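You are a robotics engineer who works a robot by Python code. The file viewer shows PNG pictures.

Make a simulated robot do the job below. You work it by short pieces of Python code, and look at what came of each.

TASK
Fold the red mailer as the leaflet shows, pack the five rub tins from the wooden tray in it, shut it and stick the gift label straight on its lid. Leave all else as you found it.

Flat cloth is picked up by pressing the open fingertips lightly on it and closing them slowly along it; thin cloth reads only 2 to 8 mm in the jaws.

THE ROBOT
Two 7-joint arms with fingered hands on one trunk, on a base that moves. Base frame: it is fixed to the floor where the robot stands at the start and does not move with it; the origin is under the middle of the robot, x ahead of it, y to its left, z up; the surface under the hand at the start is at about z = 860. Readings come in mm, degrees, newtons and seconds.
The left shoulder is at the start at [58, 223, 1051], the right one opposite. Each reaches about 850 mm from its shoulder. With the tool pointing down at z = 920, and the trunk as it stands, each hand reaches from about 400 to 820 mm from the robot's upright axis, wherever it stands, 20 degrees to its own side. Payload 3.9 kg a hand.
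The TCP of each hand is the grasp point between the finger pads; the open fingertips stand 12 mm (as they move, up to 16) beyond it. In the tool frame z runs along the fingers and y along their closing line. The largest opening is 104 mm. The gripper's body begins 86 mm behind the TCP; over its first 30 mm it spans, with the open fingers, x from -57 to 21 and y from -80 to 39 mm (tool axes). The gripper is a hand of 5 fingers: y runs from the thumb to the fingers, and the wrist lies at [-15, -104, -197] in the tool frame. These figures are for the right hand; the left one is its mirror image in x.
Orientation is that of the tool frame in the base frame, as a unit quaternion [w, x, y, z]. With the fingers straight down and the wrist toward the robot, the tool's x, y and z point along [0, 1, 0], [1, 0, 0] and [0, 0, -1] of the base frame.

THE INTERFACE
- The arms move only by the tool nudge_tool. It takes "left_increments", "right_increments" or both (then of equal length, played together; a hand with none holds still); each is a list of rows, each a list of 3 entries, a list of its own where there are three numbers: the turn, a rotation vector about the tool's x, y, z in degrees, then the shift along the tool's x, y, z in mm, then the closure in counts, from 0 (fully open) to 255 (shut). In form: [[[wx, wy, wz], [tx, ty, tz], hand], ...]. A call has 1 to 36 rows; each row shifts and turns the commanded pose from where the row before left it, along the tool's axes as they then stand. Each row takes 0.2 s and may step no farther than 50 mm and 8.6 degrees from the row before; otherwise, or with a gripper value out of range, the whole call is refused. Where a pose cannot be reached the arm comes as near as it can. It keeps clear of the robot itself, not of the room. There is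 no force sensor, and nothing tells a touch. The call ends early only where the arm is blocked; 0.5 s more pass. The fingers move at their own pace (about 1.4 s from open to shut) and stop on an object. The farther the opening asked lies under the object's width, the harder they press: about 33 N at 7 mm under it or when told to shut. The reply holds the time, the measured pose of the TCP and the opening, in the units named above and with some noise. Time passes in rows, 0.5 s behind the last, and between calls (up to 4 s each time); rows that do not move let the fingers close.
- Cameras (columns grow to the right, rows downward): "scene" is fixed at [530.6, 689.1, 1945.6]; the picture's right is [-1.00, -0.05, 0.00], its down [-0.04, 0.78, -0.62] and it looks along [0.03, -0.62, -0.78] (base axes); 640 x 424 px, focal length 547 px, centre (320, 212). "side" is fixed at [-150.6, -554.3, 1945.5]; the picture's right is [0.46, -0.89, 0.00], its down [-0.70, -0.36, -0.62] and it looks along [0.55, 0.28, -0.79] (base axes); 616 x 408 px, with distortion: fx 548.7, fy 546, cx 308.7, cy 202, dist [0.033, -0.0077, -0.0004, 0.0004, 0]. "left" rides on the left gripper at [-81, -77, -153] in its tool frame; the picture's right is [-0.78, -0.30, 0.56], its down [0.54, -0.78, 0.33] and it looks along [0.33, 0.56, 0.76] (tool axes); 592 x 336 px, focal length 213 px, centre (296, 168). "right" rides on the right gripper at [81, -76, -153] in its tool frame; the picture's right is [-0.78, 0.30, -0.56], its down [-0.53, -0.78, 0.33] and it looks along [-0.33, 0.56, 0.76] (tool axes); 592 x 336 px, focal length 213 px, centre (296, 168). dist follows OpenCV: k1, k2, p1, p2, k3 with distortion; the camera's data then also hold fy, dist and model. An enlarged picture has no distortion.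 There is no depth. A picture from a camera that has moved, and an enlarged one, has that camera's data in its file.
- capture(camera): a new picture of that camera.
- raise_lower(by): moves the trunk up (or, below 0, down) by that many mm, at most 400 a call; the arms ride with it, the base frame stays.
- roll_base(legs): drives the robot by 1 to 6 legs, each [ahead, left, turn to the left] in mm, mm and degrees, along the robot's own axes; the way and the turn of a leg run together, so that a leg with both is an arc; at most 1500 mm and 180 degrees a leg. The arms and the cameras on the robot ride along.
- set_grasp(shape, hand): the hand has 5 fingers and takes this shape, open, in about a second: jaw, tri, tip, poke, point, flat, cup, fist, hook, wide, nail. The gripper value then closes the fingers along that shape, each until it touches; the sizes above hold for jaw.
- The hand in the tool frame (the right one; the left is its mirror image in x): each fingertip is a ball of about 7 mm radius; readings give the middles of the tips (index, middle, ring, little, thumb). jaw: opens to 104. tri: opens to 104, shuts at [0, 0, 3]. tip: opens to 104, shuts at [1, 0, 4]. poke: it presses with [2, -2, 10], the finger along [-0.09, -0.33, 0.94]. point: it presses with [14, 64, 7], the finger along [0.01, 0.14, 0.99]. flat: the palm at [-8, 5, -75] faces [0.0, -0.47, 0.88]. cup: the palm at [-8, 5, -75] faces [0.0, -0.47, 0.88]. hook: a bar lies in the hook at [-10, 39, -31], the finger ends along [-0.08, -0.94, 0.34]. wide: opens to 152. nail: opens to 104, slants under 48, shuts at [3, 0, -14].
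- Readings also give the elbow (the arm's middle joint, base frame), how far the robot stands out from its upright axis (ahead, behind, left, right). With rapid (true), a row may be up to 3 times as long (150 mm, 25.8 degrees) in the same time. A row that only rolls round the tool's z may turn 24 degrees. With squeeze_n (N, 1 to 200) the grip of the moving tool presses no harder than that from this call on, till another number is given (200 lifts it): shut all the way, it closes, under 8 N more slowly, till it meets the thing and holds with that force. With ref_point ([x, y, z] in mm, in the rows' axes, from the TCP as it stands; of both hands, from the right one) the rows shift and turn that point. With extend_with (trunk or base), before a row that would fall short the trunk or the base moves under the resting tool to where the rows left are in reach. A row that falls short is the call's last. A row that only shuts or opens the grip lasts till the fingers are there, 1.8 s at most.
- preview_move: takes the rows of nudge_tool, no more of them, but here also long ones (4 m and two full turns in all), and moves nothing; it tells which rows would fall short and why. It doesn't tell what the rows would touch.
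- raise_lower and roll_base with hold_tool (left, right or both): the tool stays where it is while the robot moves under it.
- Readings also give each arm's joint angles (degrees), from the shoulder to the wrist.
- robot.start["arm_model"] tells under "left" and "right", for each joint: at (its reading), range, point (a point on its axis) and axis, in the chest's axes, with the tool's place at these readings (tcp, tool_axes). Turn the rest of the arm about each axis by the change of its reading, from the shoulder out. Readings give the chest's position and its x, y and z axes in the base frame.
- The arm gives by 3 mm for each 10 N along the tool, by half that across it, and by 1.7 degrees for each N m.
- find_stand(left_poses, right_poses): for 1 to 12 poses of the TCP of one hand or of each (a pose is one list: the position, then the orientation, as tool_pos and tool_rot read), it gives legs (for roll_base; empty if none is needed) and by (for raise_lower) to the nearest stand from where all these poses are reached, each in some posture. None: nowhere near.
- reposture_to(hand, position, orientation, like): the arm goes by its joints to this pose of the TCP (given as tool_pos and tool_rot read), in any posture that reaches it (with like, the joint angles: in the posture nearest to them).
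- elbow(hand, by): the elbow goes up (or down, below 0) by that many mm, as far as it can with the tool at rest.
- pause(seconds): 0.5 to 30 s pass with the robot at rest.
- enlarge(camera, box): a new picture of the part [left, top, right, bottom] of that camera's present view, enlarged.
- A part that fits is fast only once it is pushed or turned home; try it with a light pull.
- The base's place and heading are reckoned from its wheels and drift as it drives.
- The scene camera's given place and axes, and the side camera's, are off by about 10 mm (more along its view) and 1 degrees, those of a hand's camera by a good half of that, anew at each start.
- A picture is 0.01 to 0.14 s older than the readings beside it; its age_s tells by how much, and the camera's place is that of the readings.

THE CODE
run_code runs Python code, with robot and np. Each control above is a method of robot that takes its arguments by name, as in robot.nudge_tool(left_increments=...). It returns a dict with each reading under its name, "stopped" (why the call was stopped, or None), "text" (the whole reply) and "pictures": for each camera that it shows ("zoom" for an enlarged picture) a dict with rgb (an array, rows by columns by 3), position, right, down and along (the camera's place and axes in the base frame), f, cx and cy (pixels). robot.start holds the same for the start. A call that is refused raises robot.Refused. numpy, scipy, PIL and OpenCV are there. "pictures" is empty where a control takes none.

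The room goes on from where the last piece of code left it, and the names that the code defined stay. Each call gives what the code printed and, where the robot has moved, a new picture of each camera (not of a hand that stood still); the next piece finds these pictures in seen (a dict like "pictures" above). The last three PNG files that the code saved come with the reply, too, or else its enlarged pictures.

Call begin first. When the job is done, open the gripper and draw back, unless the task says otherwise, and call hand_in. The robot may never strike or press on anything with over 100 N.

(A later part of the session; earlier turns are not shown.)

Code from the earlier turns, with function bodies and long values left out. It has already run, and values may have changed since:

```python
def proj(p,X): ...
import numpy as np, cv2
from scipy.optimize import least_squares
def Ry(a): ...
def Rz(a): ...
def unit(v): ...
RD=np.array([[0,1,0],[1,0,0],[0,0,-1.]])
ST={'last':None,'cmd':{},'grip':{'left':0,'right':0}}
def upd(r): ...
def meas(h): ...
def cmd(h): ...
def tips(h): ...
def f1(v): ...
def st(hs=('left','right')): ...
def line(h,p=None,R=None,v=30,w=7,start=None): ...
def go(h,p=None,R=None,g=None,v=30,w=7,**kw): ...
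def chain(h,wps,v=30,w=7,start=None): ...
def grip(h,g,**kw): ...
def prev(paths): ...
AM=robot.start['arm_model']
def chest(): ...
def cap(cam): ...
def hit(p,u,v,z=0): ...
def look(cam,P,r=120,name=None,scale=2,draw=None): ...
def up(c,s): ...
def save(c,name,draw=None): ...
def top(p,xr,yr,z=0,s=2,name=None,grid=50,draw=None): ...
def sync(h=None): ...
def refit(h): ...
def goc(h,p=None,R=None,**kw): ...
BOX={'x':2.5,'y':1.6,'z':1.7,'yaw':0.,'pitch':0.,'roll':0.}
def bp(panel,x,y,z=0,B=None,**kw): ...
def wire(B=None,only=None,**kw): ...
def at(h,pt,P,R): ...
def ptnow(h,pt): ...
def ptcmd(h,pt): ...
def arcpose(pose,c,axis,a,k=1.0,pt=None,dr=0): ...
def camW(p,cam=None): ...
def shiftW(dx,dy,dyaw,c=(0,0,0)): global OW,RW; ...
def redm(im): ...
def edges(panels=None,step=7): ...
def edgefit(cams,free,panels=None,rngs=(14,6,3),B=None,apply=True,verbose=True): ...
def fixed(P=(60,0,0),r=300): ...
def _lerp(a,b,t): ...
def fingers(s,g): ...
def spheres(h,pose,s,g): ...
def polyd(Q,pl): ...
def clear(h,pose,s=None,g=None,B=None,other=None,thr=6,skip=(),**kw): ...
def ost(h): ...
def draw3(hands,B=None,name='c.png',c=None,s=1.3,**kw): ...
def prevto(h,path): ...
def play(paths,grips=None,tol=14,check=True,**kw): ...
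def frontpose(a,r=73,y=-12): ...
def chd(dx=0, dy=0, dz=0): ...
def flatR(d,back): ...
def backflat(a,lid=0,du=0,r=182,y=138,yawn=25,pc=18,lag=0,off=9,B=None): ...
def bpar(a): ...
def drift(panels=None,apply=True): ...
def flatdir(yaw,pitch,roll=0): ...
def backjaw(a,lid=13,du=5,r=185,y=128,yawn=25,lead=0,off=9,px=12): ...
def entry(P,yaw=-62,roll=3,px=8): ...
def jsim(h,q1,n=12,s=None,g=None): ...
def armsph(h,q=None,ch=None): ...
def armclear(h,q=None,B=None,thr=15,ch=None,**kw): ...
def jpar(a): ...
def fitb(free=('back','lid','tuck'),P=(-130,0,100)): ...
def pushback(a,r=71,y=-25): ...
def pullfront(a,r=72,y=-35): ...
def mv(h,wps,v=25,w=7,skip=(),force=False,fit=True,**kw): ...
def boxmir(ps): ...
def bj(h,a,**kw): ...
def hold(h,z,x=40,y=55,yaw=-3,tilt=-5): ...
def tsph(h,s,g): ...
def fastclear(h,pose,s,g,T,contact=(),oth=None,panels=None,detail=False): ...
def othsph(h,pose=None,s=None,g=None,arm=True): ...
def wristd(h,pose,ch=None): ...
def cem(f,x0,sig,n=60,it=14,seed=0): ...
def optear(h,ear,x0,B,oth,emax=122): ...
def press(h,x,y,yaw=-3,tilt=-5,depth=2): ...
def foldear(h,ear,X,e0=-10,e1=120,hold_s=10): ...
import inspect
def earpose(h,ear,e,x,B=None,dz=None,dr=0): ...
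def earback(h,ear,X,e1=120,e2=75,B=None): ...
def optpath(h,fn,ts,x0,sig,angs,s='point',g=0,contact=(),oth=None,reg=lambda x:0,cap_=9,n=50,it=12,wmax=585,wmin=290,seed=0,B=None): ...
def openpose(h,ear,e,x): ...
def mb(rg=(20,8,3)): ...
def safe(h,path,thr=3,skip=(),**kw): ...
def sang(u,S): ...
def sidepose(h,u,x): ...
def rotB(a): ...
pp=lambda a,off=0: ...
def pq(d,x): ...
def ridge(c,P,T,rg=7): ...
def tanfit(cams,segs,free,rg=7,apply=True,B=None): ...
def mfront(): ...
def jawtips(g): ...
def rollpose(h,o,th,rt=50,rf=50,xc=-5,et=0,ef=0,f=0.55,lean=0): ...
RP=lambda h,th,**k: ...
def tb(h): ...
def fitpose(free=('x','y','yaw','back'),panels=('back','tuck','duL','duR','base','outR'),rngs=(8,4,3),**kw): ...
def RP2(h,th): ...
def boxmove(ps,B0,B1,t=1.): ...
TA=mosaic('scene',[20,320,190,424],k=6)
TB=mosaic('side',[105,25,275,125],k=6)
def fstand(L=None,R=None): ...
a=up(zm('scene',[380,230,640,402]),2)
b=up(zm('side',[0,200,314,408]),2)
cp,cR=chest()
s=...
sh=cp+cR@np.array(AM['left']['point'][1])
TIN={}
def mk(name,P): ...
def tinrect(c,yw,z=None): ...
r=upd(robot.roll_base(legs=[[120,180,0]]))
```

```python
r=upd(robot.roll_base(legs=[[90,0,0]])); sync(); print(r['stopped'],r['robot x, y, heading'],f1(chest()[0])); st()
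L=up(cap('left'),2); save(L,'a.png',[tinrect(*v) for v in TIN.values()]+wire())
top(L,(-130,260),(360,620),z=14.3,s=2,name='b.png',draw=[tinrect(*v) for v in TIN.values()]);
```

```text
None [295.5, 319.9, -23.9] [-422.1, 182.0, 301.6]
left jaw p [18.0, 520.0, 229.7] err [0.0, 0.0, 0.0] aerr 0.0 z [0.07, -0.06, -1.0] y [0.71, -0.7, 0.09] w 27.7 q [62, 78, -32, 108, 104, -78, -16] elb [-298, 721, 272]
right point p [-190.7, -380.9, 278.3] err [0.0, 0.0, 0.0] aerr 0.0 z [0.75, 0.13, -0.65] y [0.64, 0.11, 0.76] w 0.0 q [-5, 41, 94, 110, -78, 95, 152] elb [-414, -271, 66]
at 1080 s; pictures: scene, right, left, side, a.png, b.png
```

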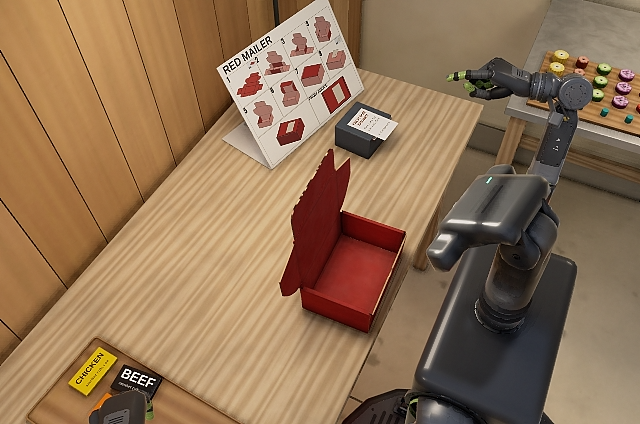

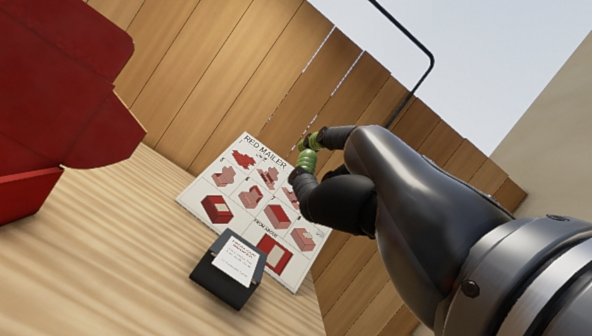

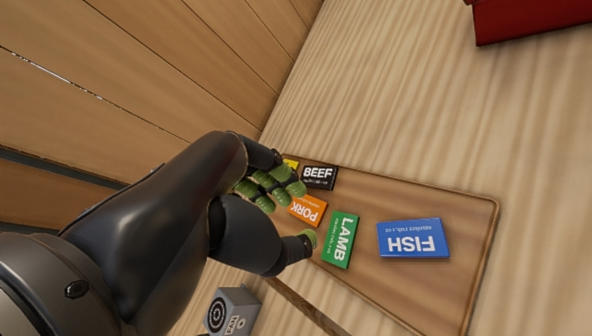

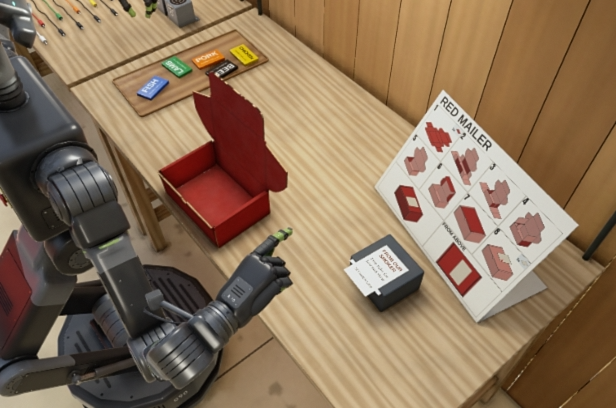

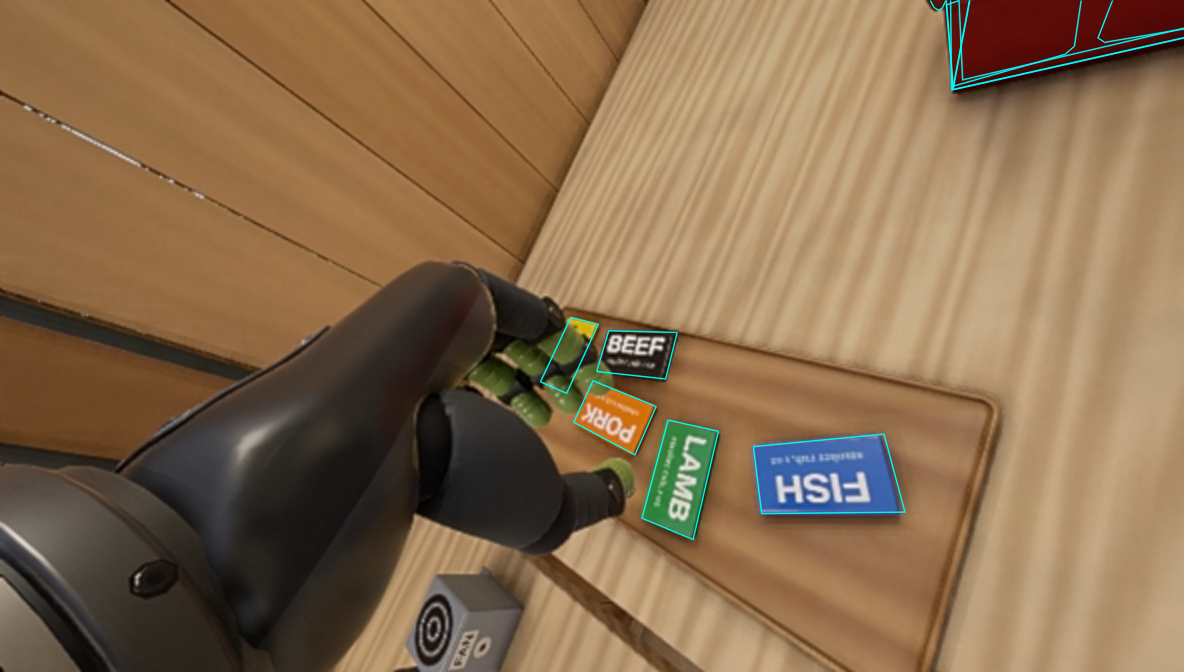

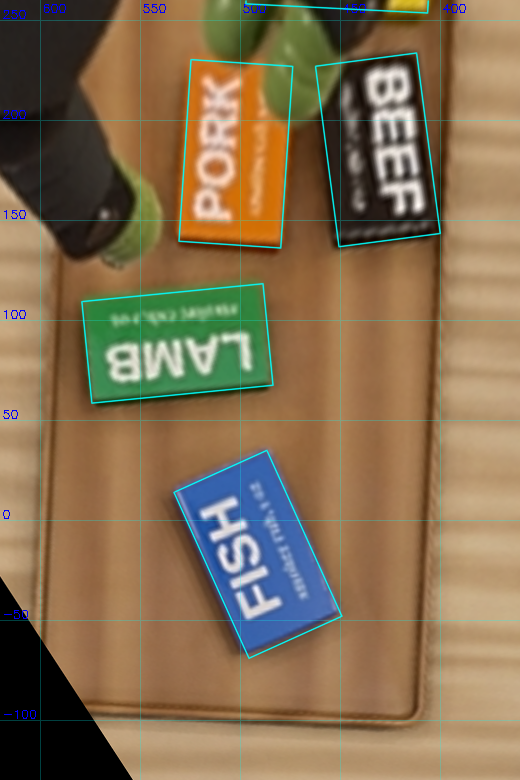

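```python
src='''
def tinpose(name,z,yaw,dx=3,dy=0):
    c,yw=TIN[name]; R=Rz(yaw)@RD; p=np.r_[c[:2],z]-R[:,0]*dx+R[:,1]*dy; return p,R
def okarm(h):
    a=armclear(h,thr=25)
    if a: print('ARM',a)
'''
open('lib11.py','a').write(src); exec(src)
grip('left',88,squeeze_n=14)
yF=TIN['FISH'][1]-90
mv('left',[tinpose('FISH',110,yF),tinpose('FISH',32,yF)]); st('left'); okarm('left')
look('left',TIN['FISH'][0],70,'a.png',draw=[tinrect(*TIN['FISH'])])
for z in [19,17,15,13.5]:
    go('left',*tinpose('FISH',z,yF),v=5); print(z,f1(meas('left')[0]-cmd('left')[0]),f1(tips('left')[:,2]))
    if meas('left')[0][2]-z>1.3: break
look('left',TIN['FISH'][0],70,'b.png'); look('side',TIN['FISH'][0],60,'c.png')
```

```text
left jaw p [-20.5, 490.4, 32.0] err [-0.2, 0.4, -0.0] aerr 0.2 z [-0.0, -0.0, -1.0] y [0.41, -0.91, 0.0] w 67.4 q [37, 78, -41, 112, 104, -59, -44] elb [-320, 727, 244]
19 [0.4, 0.1, 0.5] [15.7, 15.5, 19.8, 31.4, 16.4]
17 [1.9, 1.8, -0.6] [12.7, 12.4, 16.8, 28.4, 13.2]
15 [1.4, 1.1, 0.2] [11.5, 11.1, 15.6, 27.2, 12.0]
13.5 [1.6, -0.2, 2.2] [12.1, 11.7, 16.2, 27.9, 12.4]
at 1087 s; pictures: scene, left, side, a.png, b.png, c.png
```

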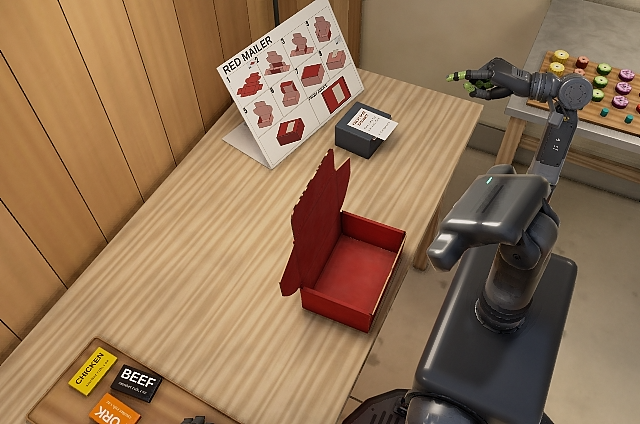

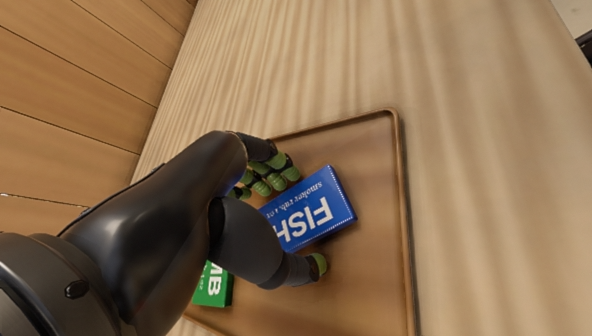

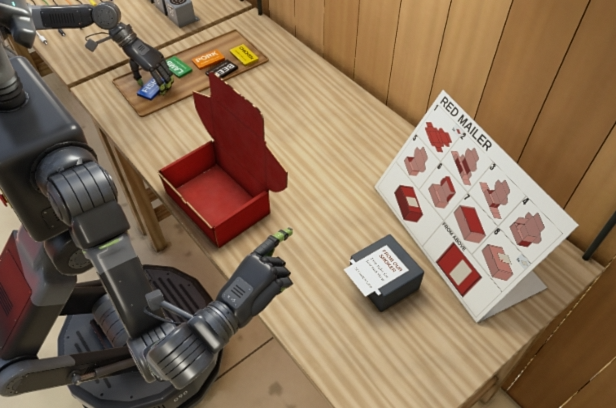

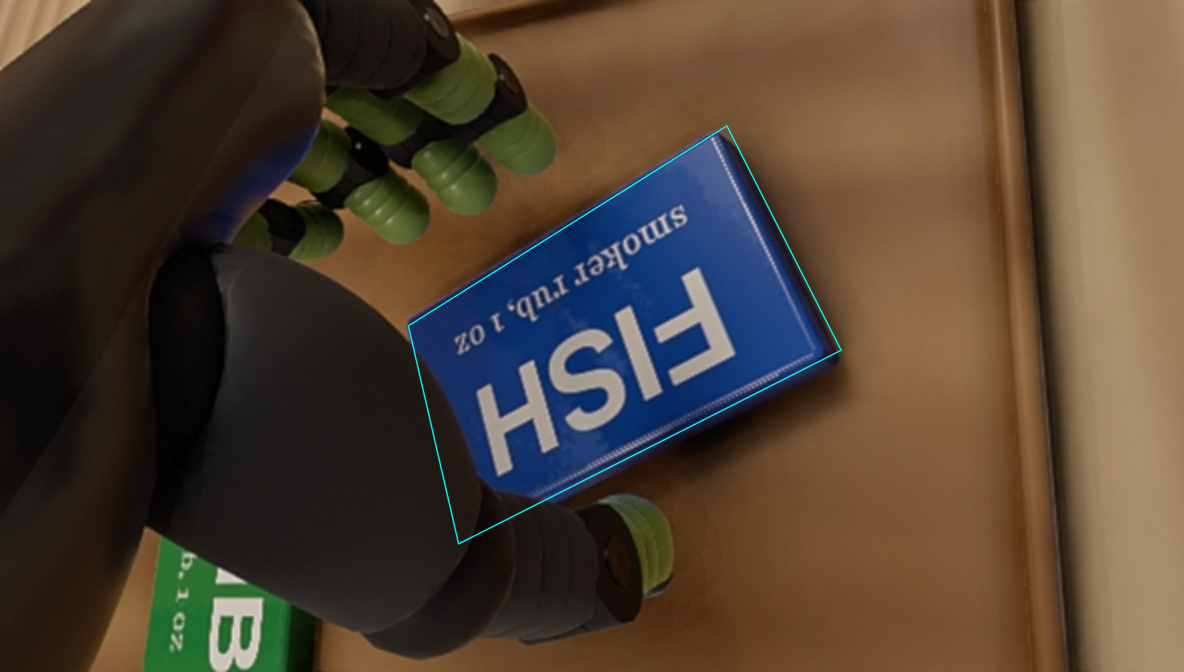

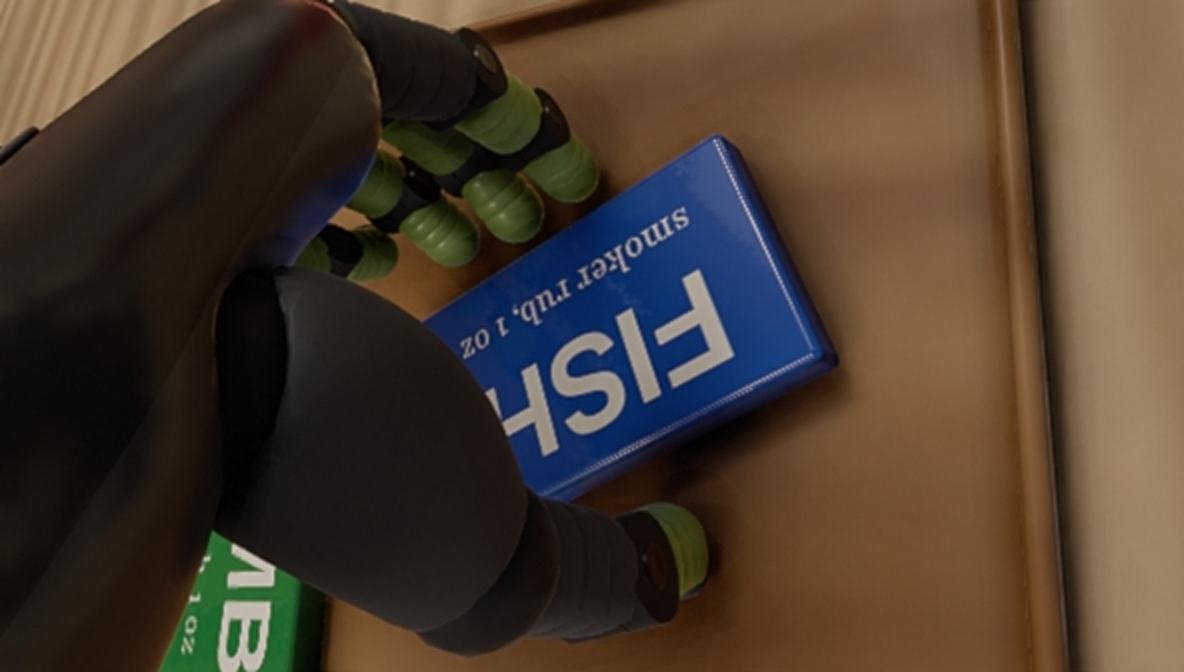

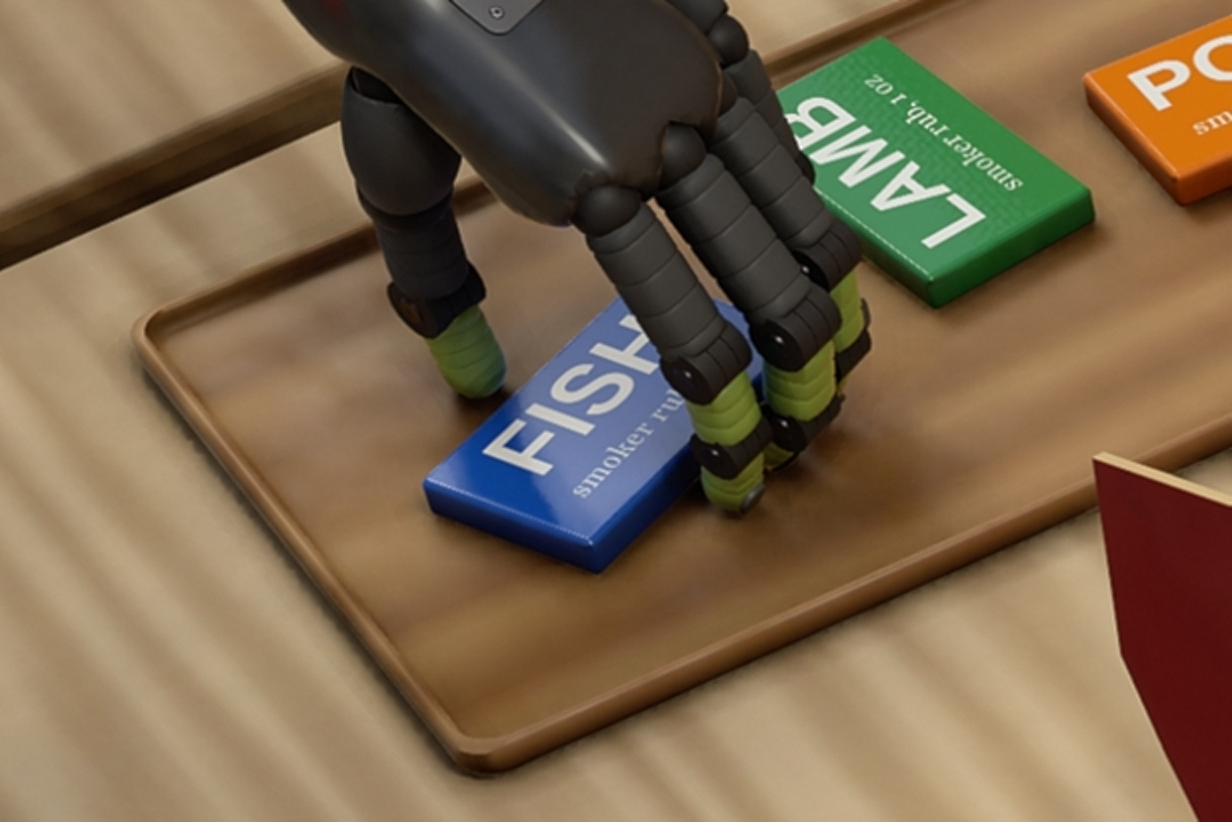

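```python
go('left',*tinpose('FISH',15.2,yF),v=3)
grip('left',255,squeeze_n=12); st('left'); print(ST['last']['left_fingertips'])
c=cmd('left'); go('left',c[0]+[0,0,8],v=3); go('left',c[0]+[0,0,50],v=10); st('left')
look('left',cmd('left')[0],70,'b.png'); look('side',cmd('left')[0],70,'c.png')
```

```text
left jaw p [-18.2, 489.7, 16.0] err [1.7, -0.1, 0.8] aerr 0.3 z [-0.0, -0.0, -1.0] y [0.41, -0.91, 0.0] w 51.2 q [36, 77, -42, 111, 103, -58, -45] elb [-320, 720, 236]
[[-6.5, 28.5, 4.6], [11.5, 32.2, 4.1], [27.7, 31.0, 0.3], [42.1, 40.1, -11.5], [0.1, -35.8, 3.6]]
left jaw p [-21.0, 489.6, 65.2] err [-1.1, -0.2, 0.0] aerr 0.3 z [-0.0, -0.0, -1.0] y [0.41, -0.91, 0.0] w 45.3 q [40, 79, -38, 113, 105, -64, -41] elb [-321, 722, 248]
at 1091 s; pictures: scene, left, side, b.png, c.png
```

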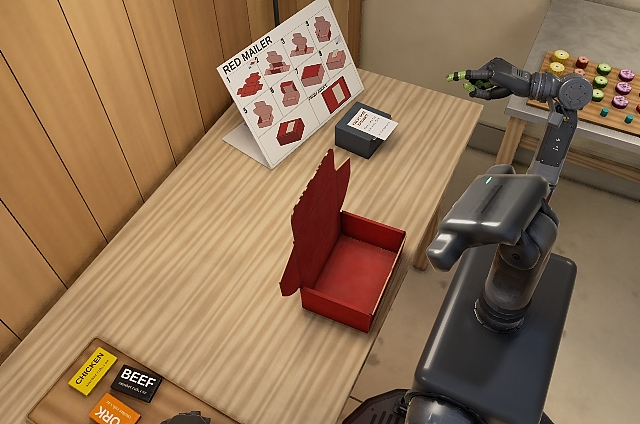

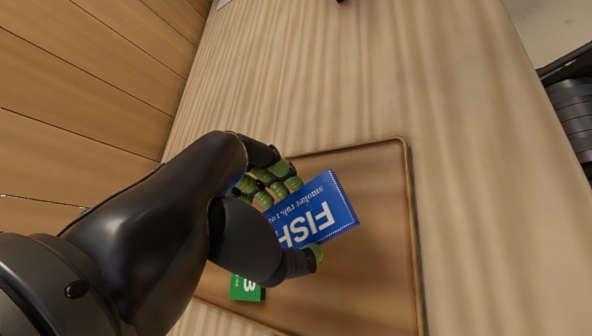

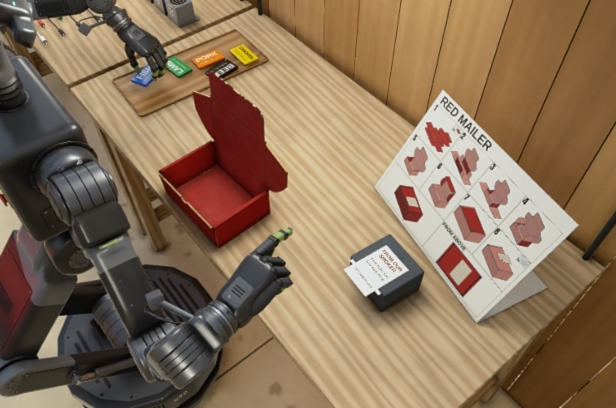

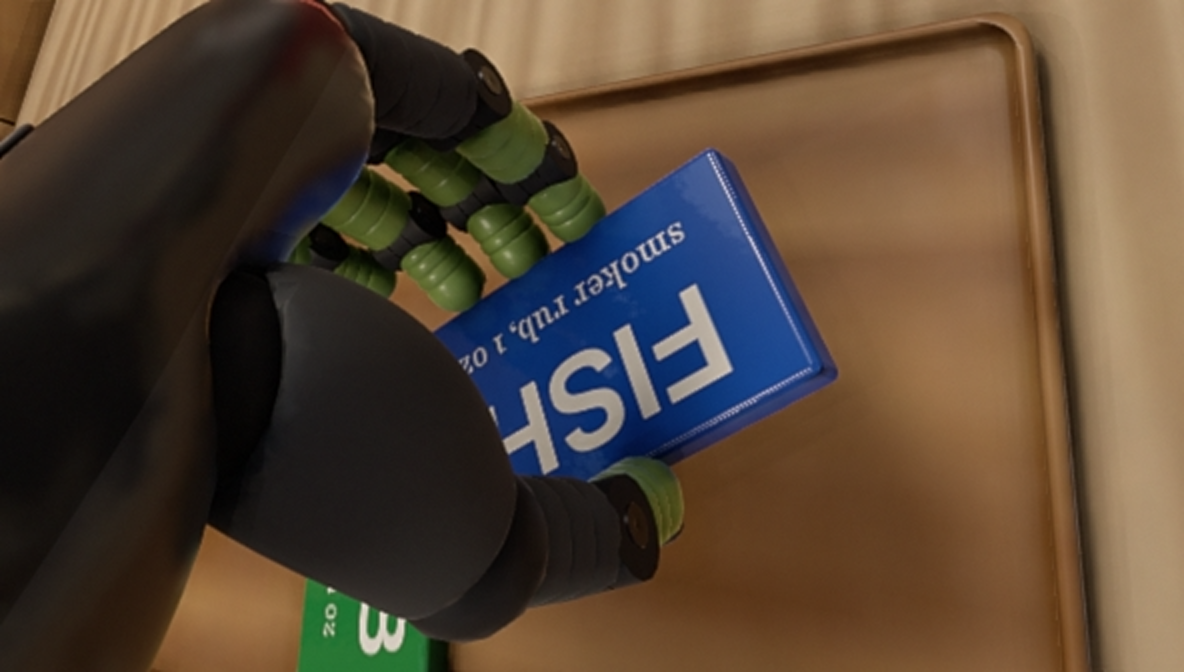

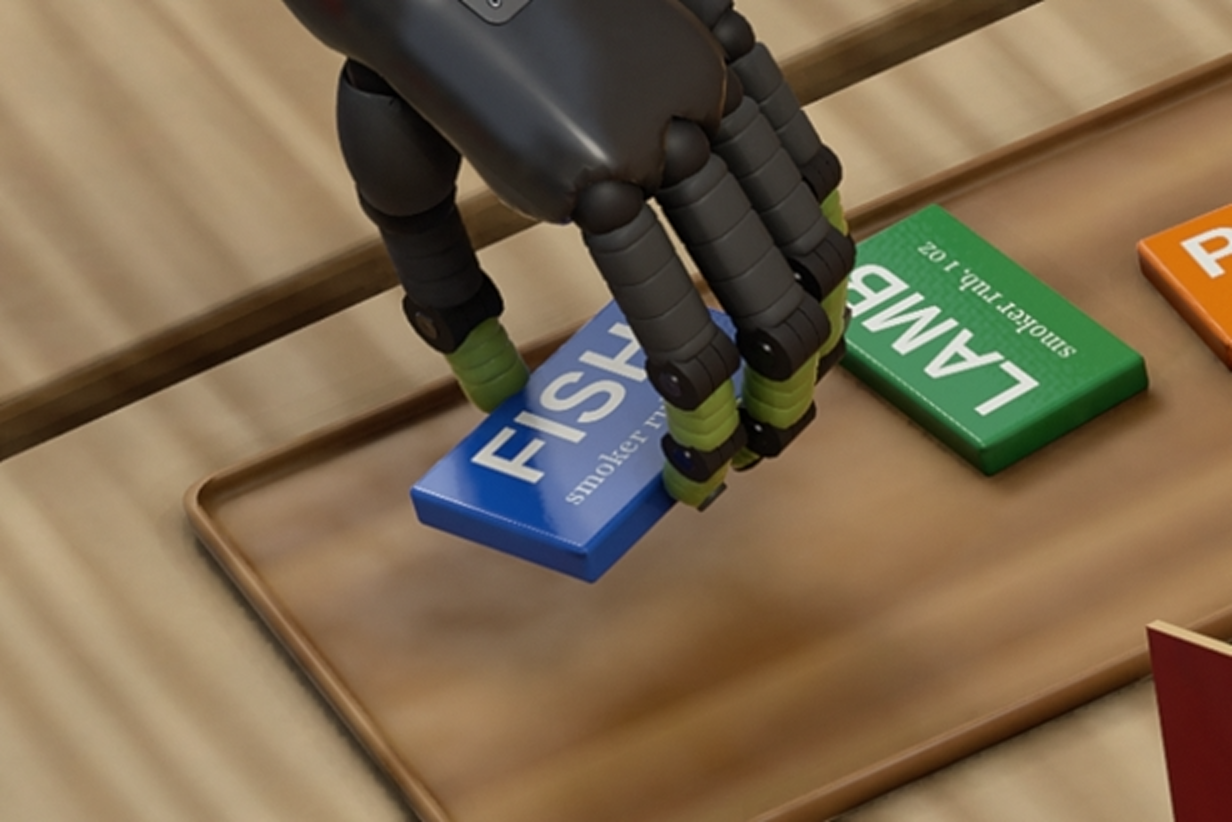

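```python
src='''
def placepose(x,y,z,yaw=-90,dx=3):
    R=Rz(BOX['yaw']+yaw)@RD; return np.r_[bp('base',x,y)[:2],z]-R[:,0]*dx,R
def gclear(h,path,g,thr=4):
    w={}
    for ps in path:
        for k,v in clear(h,ps,'jaw',g,thr=thr).items(): w[k]=min(v,w.get(k,99))
    return w
def carry(x,y,z,yaw=-90,dx=3,g=125):
    c=cmd('left'); P=placepose(x,y,z,yaw,dx); Rm=Rz(-70)@RD
    w=[(np.r_[c[0][:2],90],c[1]),(np.array([-70,370,130.]),Rm),(np.array([-122,230,135.]),P[1]),(np.r_[P[0][:2],135],P[1]),(P[0]+[0,0,14],P[1])]
    a=gclear('left',chain('left',w,v=8,w=4),g); print('clear',a); assert not a or min(a.values())>0
    play({'left':chain('left',w[:4],v=25,w=6)}); st('left'); okarm('left'); assert ST['last']['left_gripper_width']>40
    play({'left':chain('left',w[4:],v=15)}); refit('left'); go('left',*w[-1]); okarm('left'); return P
'''
open('lib11.py','a').write(src); exec(src)
print(ST['last']['left_fingertips'])
P=carry(5,-38,14.0); st('left')
look('left',cmd('left')[0],90,'a.png'); look('side',cmd('left')[0]+[0,0,30],120,'b.png',draw=wire())
```

```text
[[-6.3, 28.0, 4.0], [11.2, 28.3, 4.4], [28.3, 28.4, -0.5], [41.4, 34.4, -12.0], [-0.5, -33.7, 2.5]]
clear {}
left jaw p [-99.8, -24.7, 135.3] err [-0.4, 2.8, 0.3] aerr 0.2 z [-0.0, -0.0, -1.0] y [0.05, -1.0, 0.0] w 44.8 q [78, -4, -71, 101, 71, -76, 12] elb [-62, 364, 222]
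ARM {'lid:arm': 22.3, 'duL:arm': 12.2}
left jaw p [-98.5, -27.7, 27.0] err [1.0, -0.3, -1.0] aerr 0.2 z [-0.0, 0.0, -1.0] y [0.05, -1.0, -0.0] w 44.8 q [74, 0, -85, 98, 65, -61, 11] elb [-70, 381, 190]
at 1100 s; pictures: scene, left, side, a.png, b.png
```

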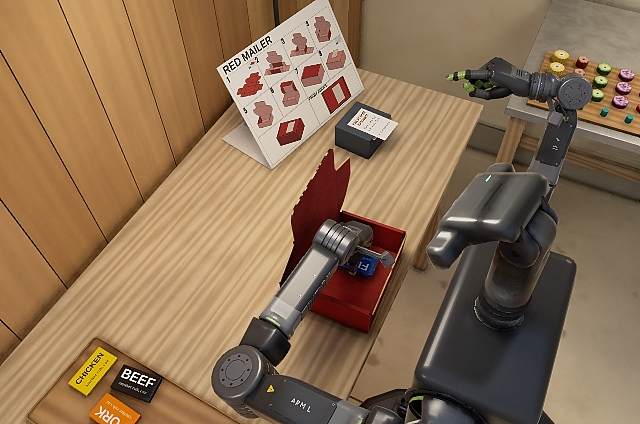

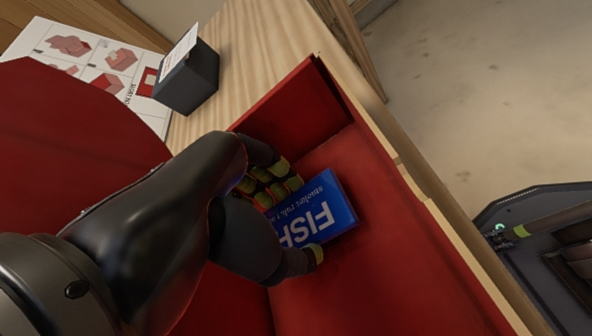

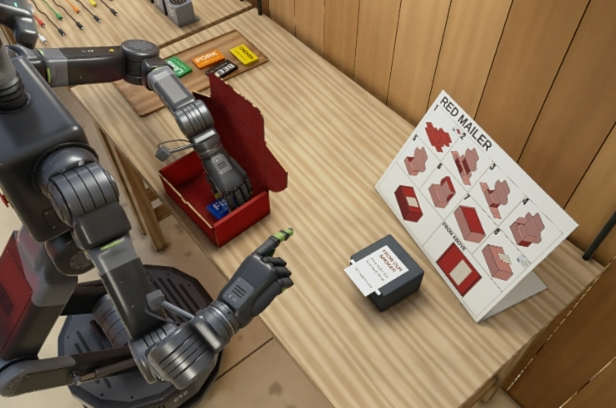

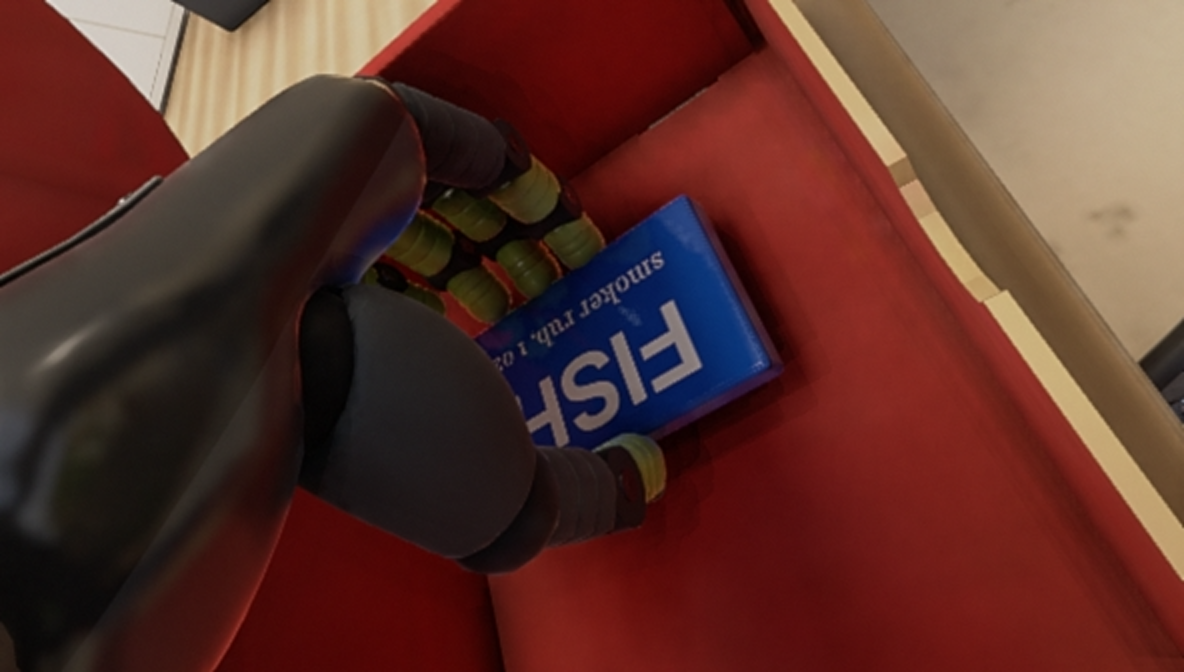

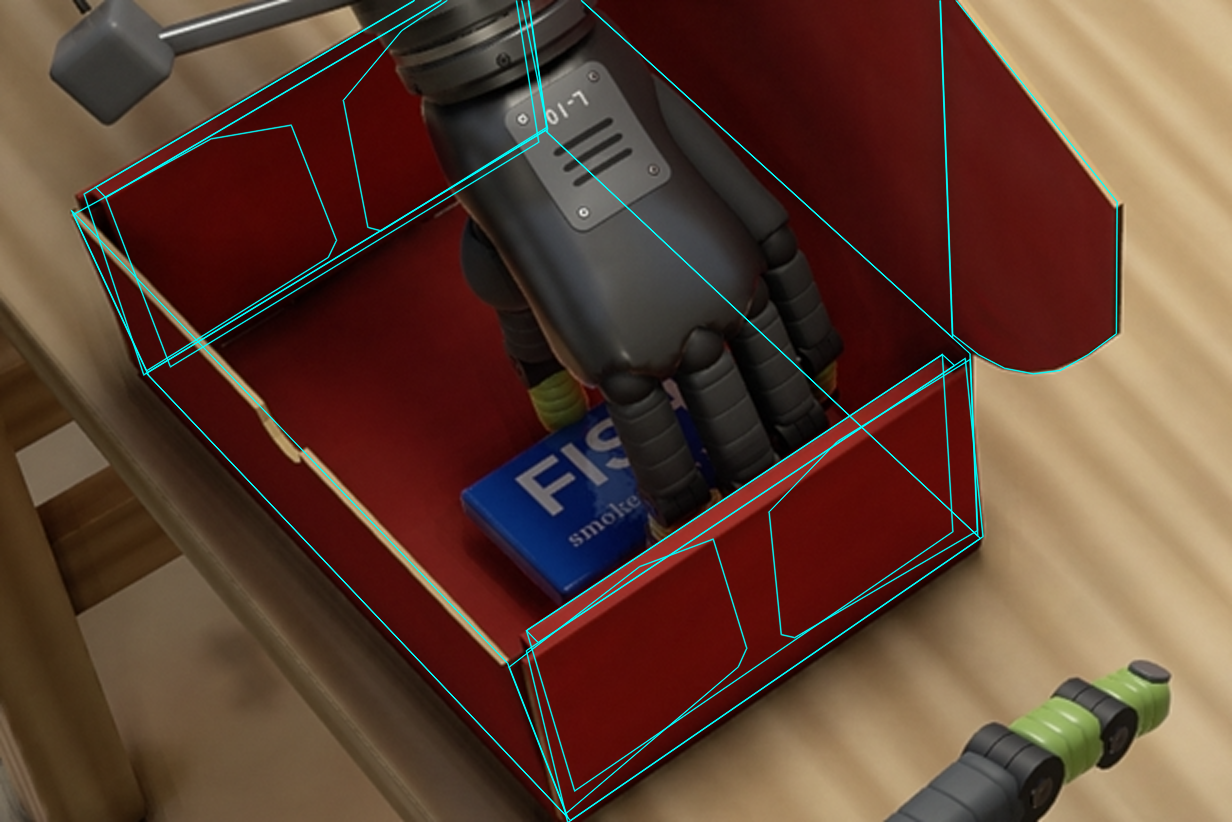

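```python
src='''
def setdown(P,g=100):
    go('left',*P,v=3); print('down err',f1(meas('left')[0]-P[0]))
    play({'left':[P]*3},{'left':g}); go('left',P[0]+[0,0,14],v=5); go('left',np.r_[P[0][:2],135],v=25); okarm('left')
def totin(name,yaw,g=92,dx=3,dy=0,z=32):
    c=cmd('left'); w=[(np.array([-122,230,135.]),c[1]),(np.array([-70,370,130.]),Rz(-70)@RD),tinpose(name,110,yaw,dx,dy)]
    a=gclear('left',chain('left',w,v=8,w=4),g); assert not a or min(a.values())>0, a
    play({'left':chain('left',w,v=35,w=8)},{'left':g}); refit('left'); okarm('left')
    goc('left',*tinpose(name,z,yaw,dx,dy),v=20); st('left'); okarm('left')
def pick(name,yaw,dx=3,dy=0,z=15.2,sq=12):
    go('left',*tinpose(name,19,yaw,dx,dy),v=5); go('left',*tinpose(name,z,yaw,dx,dy),v=2); print('down err',f1(meas('left')[0]-cmd('left')[0]))
    grip('left',255,squeeze_n=sq); print(ST['last']['left_gripper_width'])
    c=cmd('left'); go('left',c[0]+[0,0,8],v=3); go('left',c[0]+[0,0,40],v=10); print(ST['last']['left_gripper_width'],ST['last']['left_fingertips'])
'''
open('lib11.py','a').write(src); exec(src)
setdown(P)
look('side',bp('base',0,0,20),110,'c.png',draw=[tinrect(bp('base',5,-38,11),BOX['yaw'])])
yL=TIN['LAMB'][1]+90
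totin('LAMB',yL,g=97)
look('left',TIN['LAMB'][0],70,'a.png',draw=[tinrect(*v) for v in TIN.values()]); look('side',TIN['LAMB'][0],60,'b.png')
```

```text
down err [1.0, -0.9, 0.9]
left jaw p [88.8, 527.6, 31.5] err [0.2, -0.5, -0.2] aerr 0.1 z [-0.0, 0.0, -1.0] y [1.0, 0.1, -0.0] w 63.2 q [68, 71, -74, 111, 52, -62, 53] elb [-261, 706, 249]
at 1113 s; pictures: scene, left, side, c.png, a.png, b.png
```

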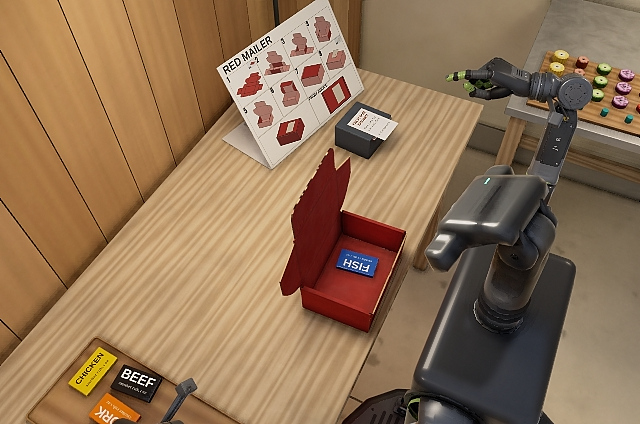

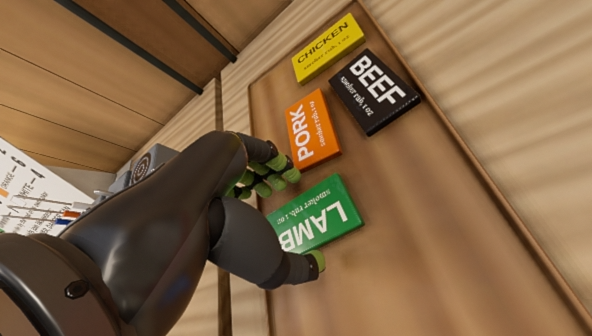

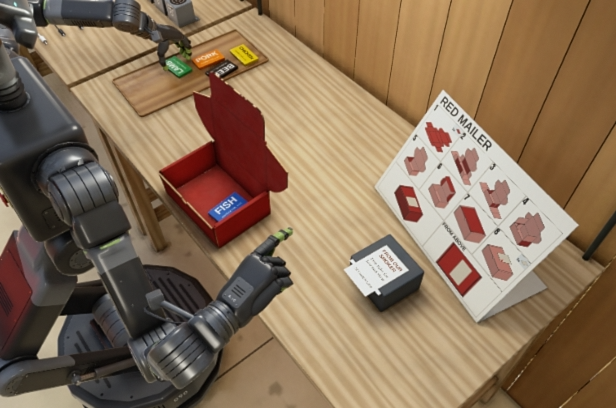

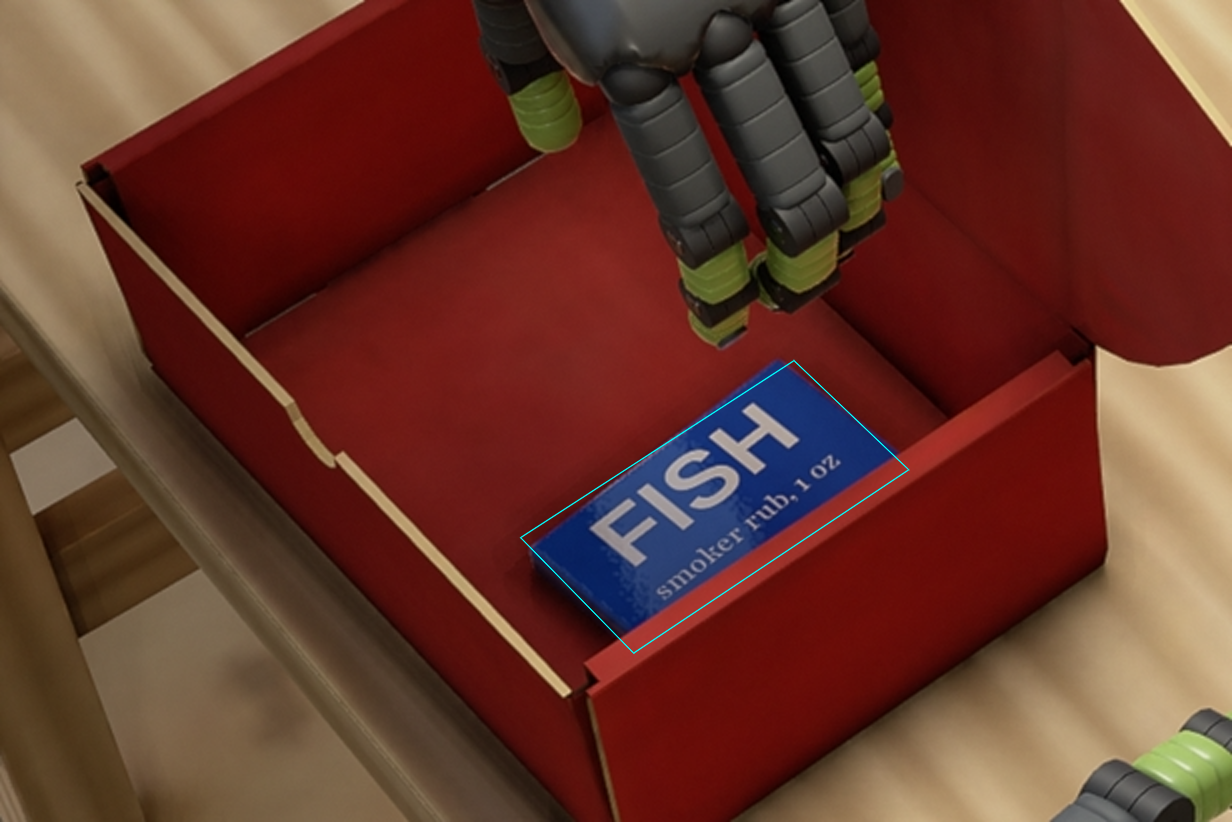

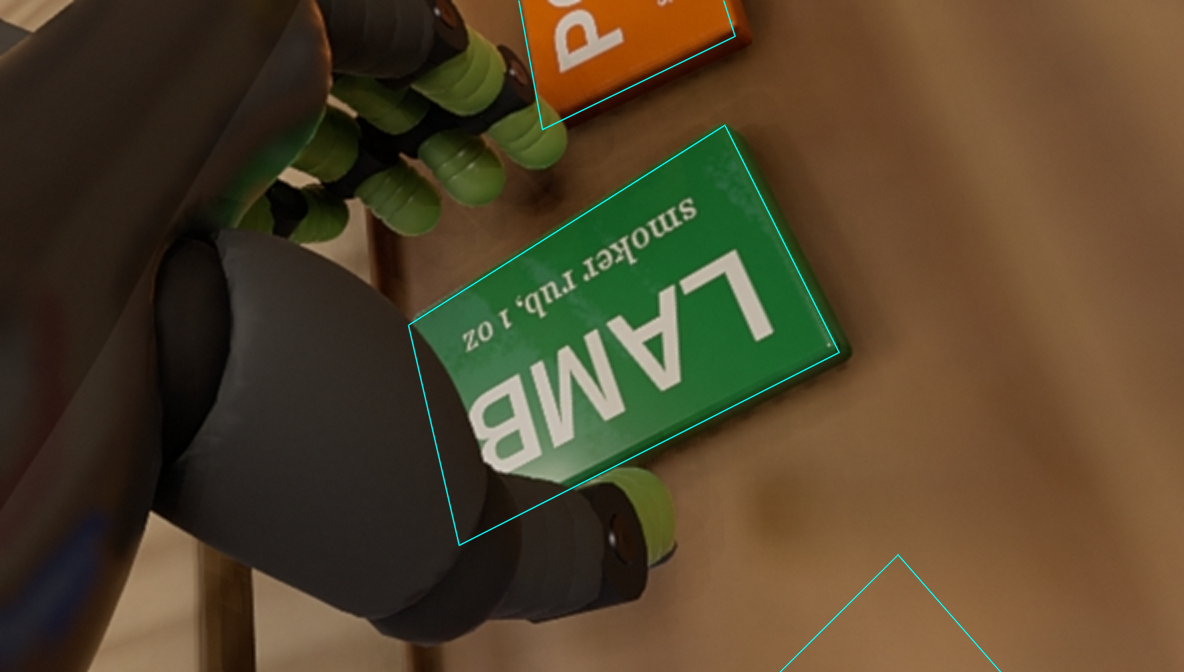

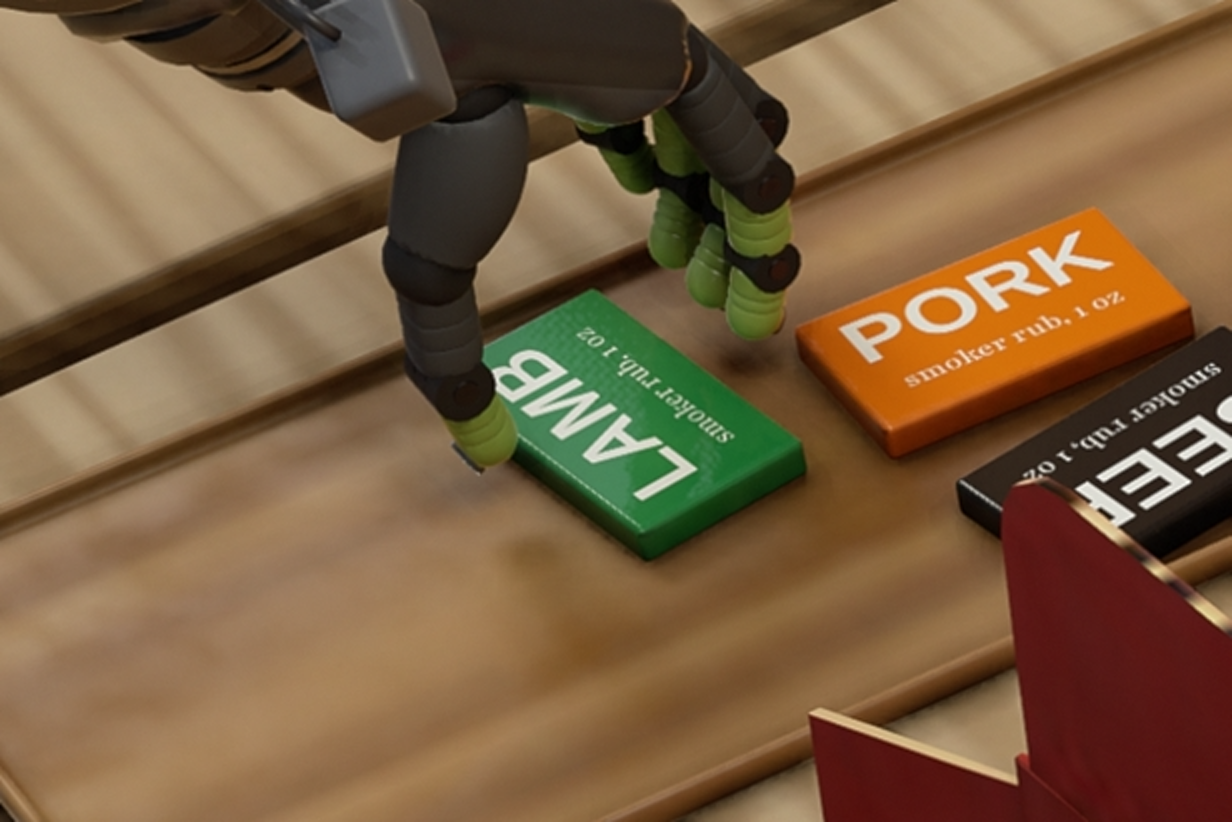

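```python
pick('LAMB',yL)
look('left',cmd('left')[0],70,'c.png')
assert ST['last']['left_gripper_width']>42
P=carry(5,38,14.0)
look('left',cmd('left')[0],90,'a.png')
setdown(P,g=105)
look('side',bp('base',0,0,20),110,'b.png',draw=[tinrect(bp('base',5,y,11),BOX['yaw']) for y in(-38,38)])
```

```text
down err [-0.8, 0.2, 0.3]
51.0
46.2 [[-6.5, 31.1, 3.8], [10.9, 30.6, 3.9], [27.1, 30.0, 0.0], [42.5, 26.1, -12.1], [-0.2, -30.6, 2.8]]
clear {}
left jaw p [-103.2, 47.0, 134.7] err [0.2, -1.5, -0.3] aerr 0.4 z [-0.0, -0.01, -1.0] y [0.05, -1.0, 0.01] w 45.2 q [86, 11, -77, 113, 79, -67, 15] elb [-57, 445, 263]
down err [-1.4, -0.4, 2.6]
at 1134 s; pictures: scene, left, side, c.png, a.png, b.png
```

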